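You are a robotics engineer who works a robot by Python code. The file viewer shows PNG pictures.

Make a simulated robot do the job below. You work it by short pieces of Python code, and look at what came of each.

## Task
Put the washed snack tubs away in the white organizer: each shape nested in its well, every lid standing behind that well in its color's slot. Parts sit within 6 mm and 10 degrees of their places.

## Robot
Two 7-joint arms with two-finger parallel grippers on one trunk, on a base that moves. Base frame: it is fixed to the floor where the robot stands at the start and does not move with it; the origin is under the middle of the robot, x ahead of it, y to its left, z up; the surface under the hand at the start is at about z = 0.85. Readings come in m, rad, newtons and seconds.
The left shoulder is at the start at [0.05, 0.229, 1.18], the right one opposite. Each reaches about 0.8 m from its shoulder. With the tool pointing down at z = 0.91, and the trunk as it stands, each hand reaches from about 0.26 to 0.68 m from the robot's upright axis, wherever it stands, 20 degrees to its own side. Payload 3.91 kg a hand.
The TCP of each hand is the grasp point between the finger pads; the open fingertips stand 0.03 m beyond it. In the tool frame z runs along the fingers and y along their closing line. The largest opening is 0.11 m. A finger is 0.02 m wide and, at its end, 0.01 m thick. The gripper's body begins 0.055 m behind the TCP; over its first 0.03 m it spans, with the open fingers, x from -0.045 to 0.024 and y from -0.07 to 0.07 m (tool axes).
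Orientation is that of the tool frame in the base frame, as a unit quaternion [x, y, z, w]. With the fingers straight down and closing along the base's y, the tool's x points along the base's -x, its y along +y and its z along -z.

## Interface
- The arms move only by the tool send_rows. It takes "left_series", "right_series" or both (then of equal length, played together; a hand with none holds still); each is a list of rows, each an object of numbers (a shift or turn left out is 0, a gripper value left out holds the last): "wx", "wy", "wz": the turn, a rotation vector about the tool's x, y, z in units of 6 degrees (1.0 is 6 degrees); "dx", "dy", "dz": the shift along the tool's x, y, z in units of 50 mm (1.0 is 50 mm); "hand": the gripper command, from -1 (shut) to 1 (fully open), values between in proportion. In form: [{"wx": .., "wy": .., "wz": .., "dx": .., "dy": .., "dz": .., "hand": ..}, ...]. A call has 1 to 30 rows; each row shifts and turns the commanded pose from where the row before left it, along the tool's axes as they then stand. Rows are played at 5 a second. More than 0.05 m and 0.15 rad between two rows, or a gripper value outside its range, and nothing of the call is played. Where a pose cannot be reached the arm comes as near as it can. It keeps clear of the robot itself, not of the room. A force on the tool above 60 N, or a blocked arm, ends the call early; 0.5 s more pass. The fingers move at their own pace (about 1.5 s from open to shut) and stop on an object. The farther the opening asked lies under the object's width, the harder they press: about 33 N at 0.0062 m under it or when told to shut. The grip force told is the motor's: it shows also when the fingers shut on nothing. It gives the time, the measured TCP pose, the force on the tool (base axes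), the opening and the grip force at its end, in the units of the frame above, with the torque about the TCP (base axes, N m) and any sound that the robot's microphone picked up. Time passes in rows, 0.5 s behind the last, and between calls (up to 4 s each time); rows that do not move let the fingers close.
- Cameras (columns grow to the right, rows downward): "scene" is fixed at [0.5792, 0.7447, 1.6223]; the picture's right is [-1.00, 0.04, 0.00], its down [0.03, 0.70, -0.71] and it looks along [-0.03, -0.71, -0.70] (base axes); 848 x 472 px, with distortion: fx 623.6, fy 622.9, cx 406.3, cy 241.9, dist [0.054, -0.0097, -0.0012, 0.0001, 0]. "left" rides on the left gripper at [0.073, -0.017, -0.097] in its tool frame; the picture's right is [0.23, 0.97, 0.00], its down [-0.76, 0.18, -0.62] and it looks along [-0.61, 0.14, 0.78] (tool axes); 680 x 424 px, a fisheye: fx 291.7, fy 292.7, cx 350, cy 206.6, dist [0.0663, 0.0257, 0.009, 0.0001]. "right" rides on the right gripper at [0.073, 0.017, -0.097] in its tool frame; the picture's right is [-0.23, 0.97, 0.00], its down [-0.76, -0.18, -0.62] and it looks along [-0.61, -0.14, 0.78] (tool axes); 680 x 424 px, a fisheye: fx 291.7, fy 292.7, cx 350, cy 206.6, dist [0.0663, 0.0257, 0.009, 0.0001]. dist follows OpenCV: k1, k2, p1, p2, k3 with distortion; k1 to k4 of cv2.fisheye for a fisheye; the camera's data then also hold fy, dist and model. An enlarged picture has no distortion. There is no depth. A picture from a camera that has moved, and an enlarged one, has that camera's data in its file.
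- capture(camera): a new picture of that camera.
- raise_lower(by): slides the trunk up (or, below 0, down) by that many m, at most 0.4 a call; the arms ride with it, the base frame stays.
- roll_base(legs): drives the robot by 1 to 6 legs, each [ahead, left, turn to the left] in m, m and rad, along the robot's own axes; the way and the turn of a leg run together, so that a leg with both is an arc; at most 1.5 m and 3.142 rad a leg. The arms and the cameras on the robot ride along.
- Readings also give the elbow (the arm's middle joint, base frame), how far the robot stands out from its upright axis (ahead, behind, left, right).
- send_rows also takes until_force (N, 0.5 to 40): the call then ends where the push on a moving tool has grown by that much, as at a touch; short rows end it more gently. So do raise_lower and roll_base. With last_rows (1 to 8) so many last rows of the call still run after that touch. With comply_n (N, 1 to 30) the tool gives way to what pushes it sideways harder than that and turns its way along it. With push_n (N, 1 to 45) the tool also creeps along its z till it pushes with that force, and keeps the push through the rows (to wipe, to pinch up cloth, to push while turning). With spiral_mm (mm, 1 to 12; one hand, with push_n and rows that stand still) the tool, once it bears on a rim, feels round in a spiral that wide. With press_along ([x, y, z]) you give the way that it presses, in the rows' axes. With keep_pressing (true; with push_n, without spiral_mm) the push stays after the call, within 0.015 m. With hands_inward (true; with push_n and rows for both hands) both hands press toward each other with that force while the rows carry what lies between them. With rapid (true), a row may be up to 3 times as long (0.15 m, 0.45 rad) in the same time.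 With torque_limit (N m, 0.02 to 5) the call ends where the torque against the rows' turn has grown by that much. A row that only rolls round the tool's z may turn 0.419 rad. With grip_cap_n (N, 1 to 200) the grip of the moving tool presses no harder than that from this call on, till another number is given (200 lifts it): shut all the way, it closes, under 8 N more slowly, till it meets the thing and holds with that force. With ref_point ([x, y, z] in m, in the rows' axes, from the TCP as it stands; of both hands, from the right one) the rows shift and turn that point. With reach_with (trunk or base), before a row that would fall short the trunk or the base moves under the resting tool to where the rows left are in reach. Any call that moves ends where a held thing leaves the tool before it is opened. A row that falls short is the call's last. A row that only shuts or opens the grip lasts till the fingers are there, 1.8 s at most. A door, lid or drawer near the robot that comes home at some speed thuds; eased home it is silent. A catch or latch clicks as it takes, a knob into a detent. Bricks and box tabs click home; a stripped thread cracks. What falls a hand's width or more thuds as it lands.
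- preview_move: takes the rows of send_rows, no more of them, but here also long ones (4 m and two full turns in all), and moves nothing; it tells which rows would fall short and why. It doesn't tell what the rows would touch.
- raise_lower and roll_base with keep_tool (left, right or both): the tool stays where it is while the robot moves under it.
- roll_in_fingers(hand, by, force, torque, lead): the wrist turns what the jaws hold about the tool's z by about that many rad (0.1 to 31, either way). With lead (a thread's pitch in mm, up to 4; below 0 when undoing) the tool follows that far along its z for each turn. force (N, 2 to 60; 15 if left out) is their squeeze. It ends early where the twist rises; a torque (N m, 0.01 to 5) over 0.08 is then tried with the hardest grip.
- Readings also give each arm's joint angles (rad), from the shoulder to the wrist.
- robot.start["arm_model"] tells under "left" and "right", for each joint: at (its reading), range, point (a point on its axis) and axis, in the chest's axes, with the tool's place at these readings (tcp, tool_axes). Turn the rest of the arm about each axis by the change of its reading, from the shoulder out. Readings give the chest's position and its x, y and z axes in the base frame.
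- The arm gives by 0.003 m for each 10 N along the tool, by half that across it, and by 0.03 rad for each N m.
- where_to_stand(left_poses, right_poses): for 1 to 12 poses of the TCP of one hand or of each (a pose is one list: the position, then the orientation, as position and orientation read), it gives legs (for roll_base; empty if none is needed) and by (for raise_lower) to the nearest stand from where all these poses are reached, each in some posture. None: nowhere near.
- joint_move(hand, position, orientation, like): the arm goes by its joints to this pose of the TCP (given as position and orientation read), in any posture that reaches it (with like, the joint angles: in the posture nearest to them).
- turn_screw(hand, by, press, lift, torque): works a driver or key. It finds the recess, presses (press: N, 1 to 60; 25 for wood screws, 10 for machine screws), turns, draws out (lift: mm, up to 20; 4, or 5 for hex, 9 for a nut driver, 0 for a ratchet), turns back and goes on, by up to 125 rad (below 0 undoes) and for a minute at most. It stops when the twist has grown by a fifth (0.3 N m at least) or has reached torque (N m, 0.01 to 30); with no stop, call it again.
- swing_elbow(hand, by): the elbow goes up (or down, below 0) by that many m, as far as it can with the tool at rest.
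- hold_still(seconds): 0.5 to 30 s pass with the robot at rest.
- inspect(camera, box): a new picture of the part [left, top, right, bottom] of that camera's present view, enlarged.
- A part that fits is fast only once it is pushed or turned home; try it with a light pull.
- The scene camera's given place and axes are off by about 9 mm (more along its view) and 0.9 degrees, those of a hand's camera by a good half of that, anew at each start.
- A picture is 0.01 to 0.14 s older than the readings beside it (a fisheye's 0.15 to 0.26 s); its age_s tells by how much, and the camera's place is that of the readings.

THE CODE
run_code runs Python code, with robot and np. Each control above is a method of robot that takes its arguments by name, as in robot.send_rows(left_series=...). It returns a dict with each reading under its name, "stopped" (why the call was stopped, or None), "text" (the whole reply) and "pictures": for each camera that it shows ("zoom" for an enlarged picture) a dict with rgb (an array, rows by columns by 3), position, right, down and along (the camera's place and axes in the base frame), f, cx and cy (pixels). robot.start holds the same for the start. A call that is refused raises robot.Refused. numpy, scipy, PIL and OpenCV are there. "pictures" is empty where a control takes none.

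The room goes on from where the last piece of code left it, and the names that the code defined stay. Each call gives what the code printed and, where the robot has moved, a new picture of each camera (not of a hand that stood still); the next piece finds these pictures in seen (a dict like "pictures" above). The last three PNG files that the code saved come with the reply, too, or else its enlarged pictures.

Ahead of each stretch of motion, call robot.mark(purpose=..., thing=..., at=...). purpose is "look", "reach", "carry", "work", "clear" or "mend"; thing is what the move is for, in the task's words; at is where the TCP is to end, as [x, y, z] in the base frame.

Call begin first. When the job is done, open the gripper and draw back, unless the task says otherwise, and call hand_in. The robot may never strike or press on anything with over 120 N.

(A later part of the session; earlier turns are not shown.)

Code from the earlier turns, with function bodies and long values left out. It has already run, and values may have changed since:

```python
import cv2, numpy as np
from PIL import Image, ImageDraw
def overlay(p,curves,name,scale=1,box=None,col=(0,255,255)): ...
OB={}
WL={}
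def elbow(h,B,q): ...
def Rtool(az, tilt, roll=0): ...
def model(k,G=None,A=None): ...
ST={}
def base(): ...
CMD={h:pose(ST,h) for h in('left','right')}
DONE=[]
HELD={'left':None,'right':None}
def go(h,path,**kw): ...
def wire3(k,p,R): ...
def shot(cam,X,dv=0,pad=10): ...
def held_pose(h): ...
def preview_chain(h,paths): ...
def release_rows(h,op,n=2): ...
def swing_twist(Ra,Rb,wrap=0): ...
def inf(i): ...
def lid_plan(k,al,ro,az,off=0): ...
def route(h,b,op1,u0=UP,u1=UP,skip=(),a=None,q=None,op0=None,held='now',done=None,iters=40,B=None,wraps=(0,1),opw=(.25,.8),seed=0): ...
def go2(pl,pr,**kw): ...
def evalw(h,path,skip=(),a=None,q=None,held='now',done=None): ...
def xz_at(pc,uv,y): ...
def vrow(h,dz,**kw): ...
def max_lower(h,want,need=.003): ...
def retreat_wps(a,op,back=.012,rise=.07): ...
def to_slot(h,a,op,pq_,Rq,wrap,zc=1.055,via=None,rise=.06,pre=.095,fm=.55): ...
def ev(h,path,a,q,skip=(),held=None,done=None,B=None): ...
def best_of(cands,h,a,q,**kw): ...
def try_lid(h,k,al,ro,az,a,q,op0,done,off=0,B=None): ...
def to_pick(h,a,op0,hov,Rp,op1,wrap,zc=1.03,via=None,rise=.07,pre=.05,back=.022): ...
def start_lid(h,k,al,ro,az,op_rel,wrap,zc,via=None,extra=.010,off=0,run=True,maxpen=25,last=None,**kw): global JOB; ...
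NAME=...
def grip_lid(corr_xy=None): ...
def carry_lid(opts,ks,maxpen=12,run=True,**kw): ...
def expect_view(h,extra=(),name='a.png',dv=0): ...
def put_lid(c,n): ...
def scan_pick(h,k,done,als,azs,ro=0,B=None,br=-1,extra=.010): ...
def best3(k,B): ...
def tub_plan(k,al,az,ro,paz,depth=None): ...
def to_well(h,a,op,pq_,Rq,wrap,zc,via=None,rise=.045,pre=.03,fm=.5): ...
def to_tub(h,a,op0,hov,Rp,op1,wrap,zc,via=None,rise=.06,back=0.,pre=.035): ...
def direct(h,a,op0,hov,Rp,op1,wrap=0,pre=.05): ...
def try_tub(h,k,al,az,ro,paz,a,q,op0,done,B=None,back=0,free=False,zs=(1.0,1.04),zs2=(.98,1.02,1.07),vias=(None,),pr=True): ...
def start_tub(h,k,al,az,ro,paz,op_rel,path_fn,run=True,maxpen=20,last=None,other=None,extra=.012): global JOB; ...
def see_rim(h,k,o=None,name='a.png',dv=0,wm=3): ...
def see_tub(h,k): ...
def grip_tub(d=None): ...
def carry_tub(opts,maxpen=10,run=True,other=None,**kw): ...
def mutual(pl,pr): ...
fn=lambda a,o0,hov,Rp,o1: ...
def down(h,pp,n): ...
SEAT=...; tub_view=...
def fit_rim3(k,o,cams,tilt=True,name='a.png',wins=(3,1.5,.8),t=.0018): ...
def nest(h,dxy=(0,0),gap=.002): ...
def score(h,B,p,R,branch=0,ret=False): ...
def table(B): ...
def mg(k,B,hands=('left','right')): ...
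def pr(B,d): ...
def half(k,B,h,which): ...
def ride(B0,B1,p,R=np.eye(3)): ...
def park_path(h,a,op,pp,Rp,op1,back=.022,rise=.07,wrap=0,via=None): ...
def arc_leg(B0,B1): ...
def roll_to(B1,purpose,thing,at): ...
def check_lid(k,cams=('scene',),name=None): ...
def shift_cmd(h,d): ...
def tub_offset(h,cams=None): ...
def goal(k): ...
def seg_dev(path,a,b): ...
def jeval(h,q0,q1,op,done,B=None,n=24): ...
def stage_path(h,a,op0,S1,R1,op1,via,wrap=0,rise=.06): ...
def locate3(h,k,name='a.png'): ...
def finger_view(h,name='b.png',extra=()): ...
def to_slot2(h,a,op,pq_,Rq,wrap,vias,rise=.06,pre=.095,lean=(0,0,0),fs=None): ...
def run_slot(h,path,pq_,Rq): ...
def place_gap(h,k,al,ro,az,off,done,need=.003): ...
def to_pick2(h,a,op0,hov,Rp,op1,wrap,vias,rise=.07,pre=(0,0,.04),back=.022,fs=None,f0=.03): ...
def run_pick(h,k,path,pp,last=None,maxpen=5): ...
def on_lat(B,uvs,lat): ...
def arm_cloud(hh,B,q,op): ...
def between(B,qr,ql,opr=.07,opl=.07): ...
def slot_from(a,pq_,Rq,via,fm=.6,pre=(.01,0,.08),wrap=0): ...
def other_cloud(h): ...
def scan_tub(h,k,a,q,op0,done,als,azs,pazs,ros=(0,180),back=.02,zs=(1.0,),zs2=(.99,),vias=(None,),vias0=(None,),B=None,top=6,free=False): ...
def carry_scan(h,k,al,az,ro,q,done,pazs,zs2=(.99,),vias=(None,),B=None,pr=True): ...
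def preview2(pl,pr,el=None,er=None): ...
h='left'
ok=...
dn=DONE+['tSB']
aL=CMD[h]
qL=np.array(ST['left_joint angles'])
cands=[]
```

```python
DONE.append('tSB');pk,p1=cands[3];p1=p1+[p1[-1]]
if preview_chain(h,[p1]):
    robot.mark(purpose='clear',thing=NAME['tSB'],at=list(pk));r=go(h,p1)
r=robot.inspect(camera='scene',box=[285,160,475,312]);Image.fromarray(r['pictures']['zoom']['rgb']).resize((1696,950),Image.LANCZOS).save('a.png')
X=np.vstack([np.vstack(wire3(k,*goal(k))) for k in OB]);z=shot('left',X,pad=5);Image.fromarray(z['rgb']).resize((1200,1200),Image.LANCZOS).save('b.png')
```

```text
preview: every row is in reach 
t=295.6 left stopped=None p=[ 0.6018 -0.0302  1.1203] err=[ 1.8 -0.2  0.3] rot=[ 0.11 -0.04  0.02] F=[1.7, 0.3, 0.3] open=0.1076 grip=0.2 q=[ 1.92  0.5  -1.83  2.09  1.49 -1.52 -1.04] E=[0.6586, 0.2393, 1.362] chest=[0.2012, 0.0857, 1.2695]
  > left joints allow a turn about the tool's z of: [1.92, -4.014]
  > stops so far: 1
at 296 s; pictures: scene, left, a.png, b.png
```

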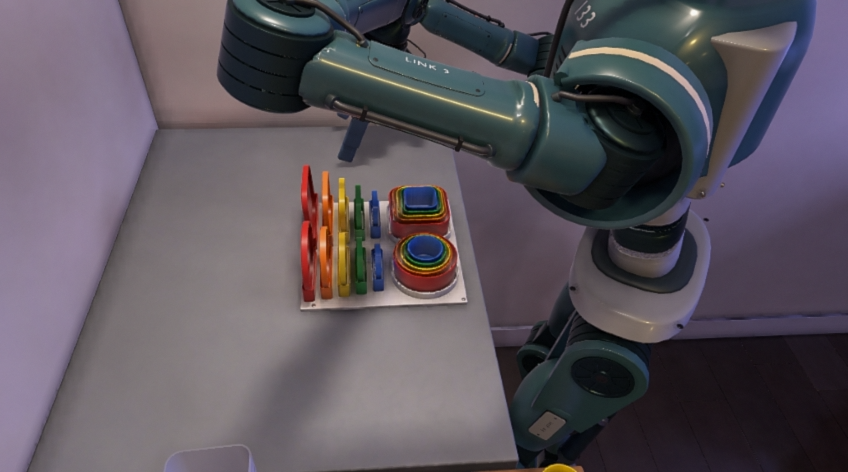

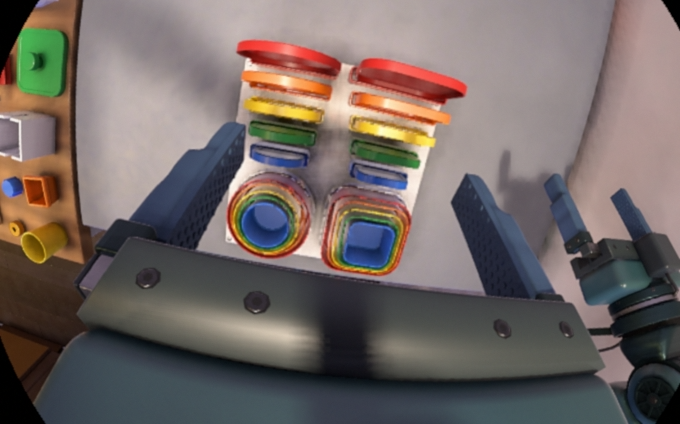

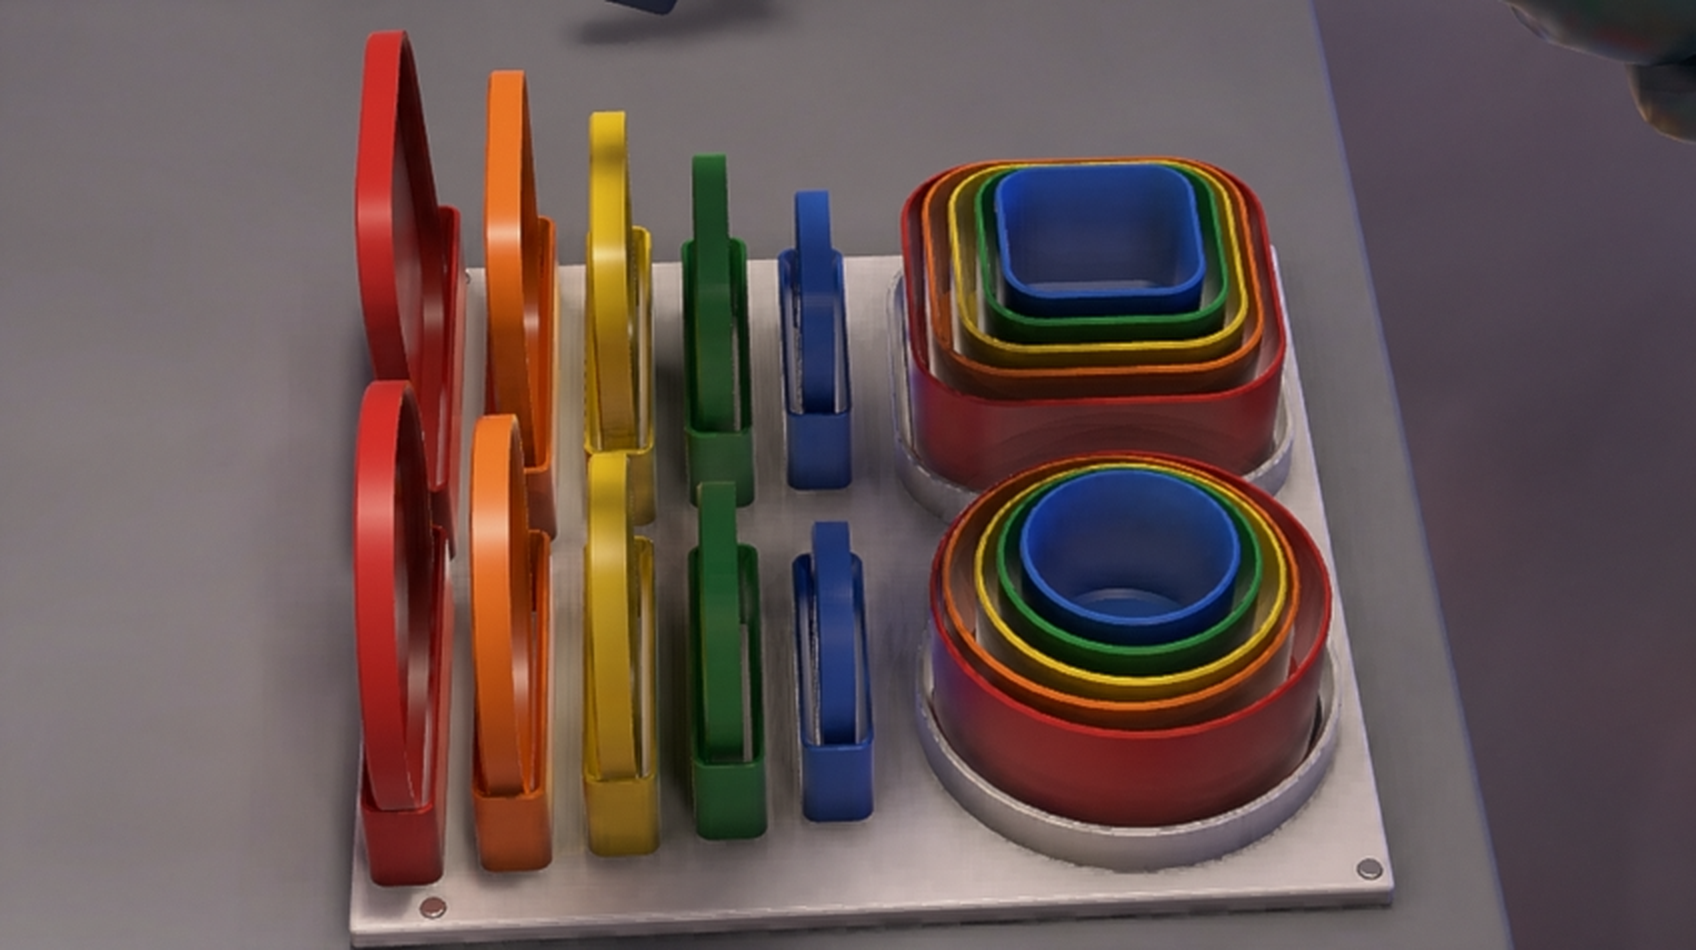

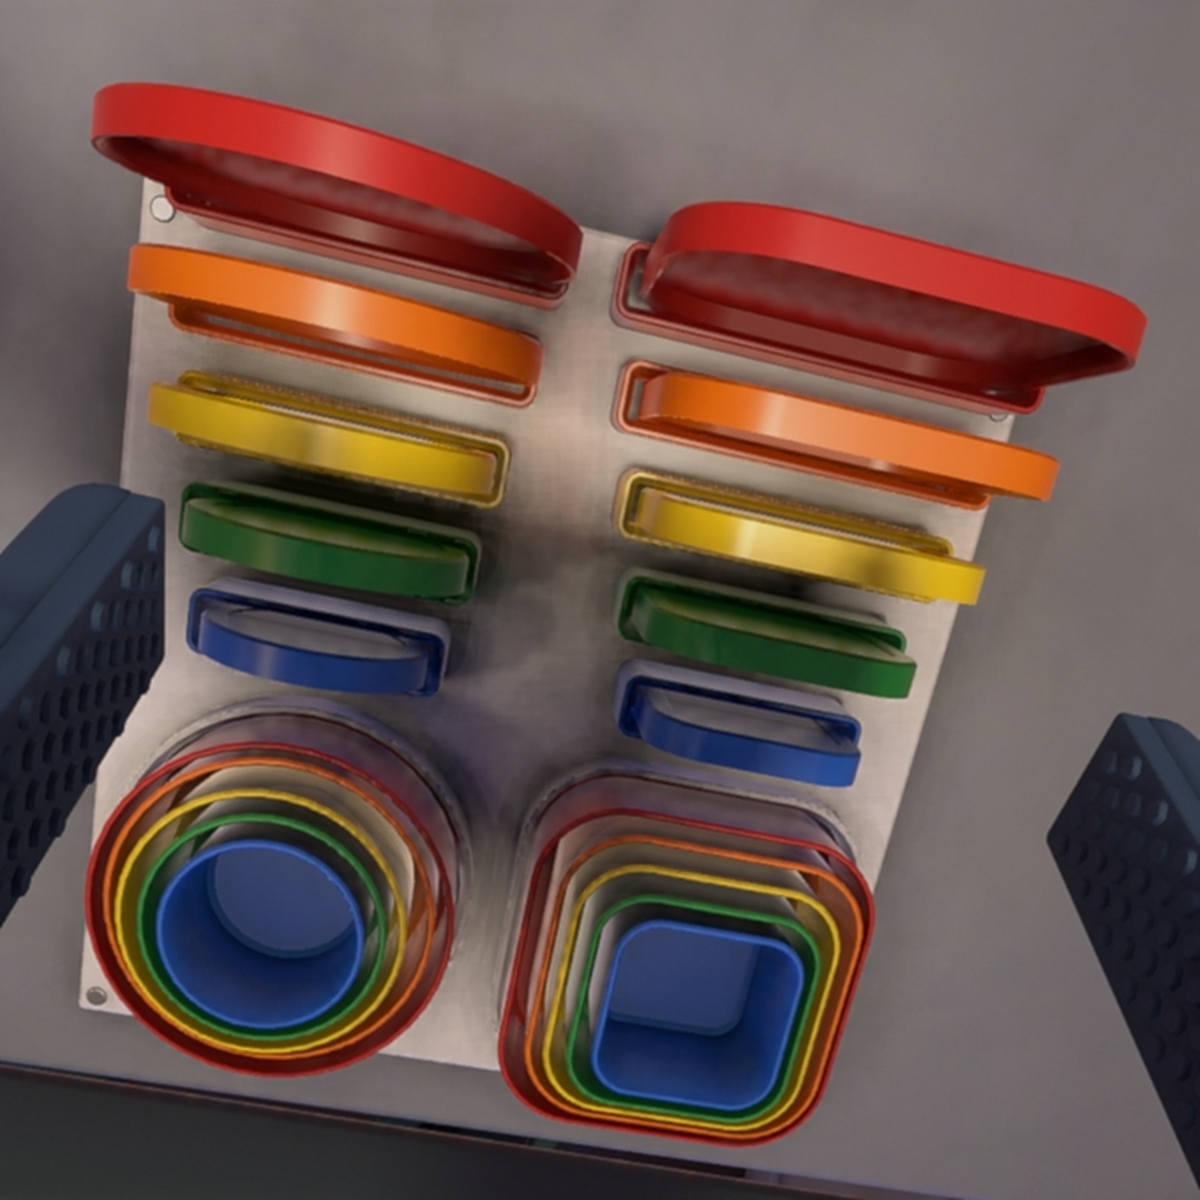

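```python
shift_cmd('left',[1.2,0,.3])
for s in 'RS':
    for c in 'ROYGB':
        k='t'+s+c;w=WL[s];o=dict(model(k),x=w['x'],y=w['y'],yaw=np.radians(.7),z=goal(k)[0][2]);fit_rim3(k,o,[('scene',0),('left',0)],tilt=True,name=None,wins=(2.5,1.5,.8))
cur=sum([wire3(k,*goal(k)) for k in OB if k[0]=='l'],[]);X=np.vstack(cur)
overlay(shot('scene',X,pad=4),cur,'a.png',2.2,box=(230,0,620,475));overlay(shot('left',X,pad=4),cur,'b.png',2.0,box=(0,120,680,560))
print(ST['left_opening'],ST['right_opening'])
```

```text
tRR rim off [ 0.1  0.  -1.6] rot [0.6 1.4 0. ] [101, 115]
tRO rim off [ 3.3  0.1 -0.6] rot [ 0.2  0.2 -0. ] [159, 98]
tRY rim off [0.7 1.5 0.4] rot [-0.3  1.1 -0. ] [121, 141]
tRG rim off [1.2 0.6 1.4] rot [-1.3  1.1 -0. ] [97, 150]
tRB rim off [1.4 0.3 2.2] rot [-2.2  1.4  0. ] [99, 133]
tSR rim off [-0.9  1.6 -0.8] rot [-0.5  0.1 -0. ] [52, 128]
tSO rim off [-1.  -0.4 -0.6] rot [ 0.   0.4 -0.4] [89, 136]
tSY rim off [-2.2  0.5  0.1] rot [-0.4  0.4 -0.1] [61, 157]
tSG rim off [-2.4  0.5  1.5] rot [-1.1  1.4 -0.7] [104, 119]
tSB rim off [-1.8 -0.1  1.8] rot [-2.3  2.1 -0. ] [113, 114]
0.1076 0.1083
at 296 s; pictures: a.png, b.png
```

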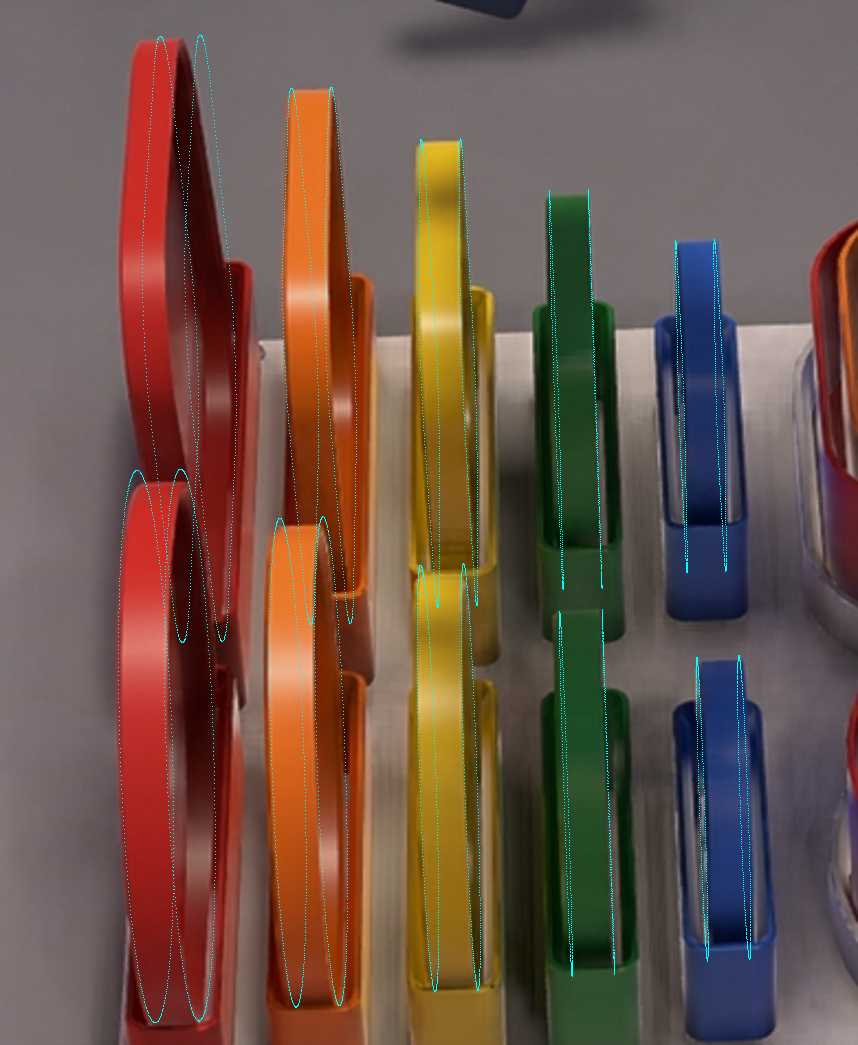

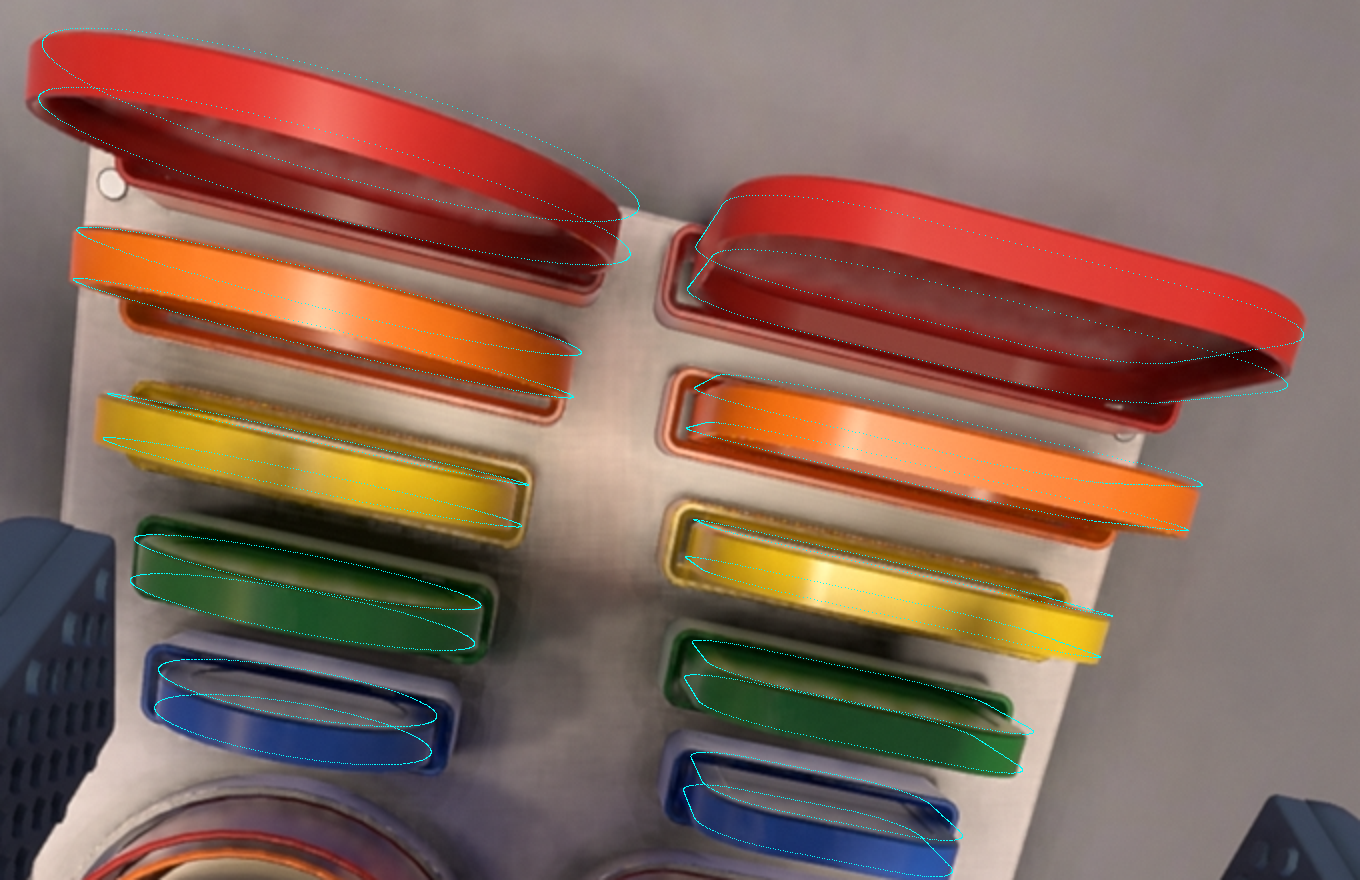

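Request:
hand_in()

```text
Handed in.
```

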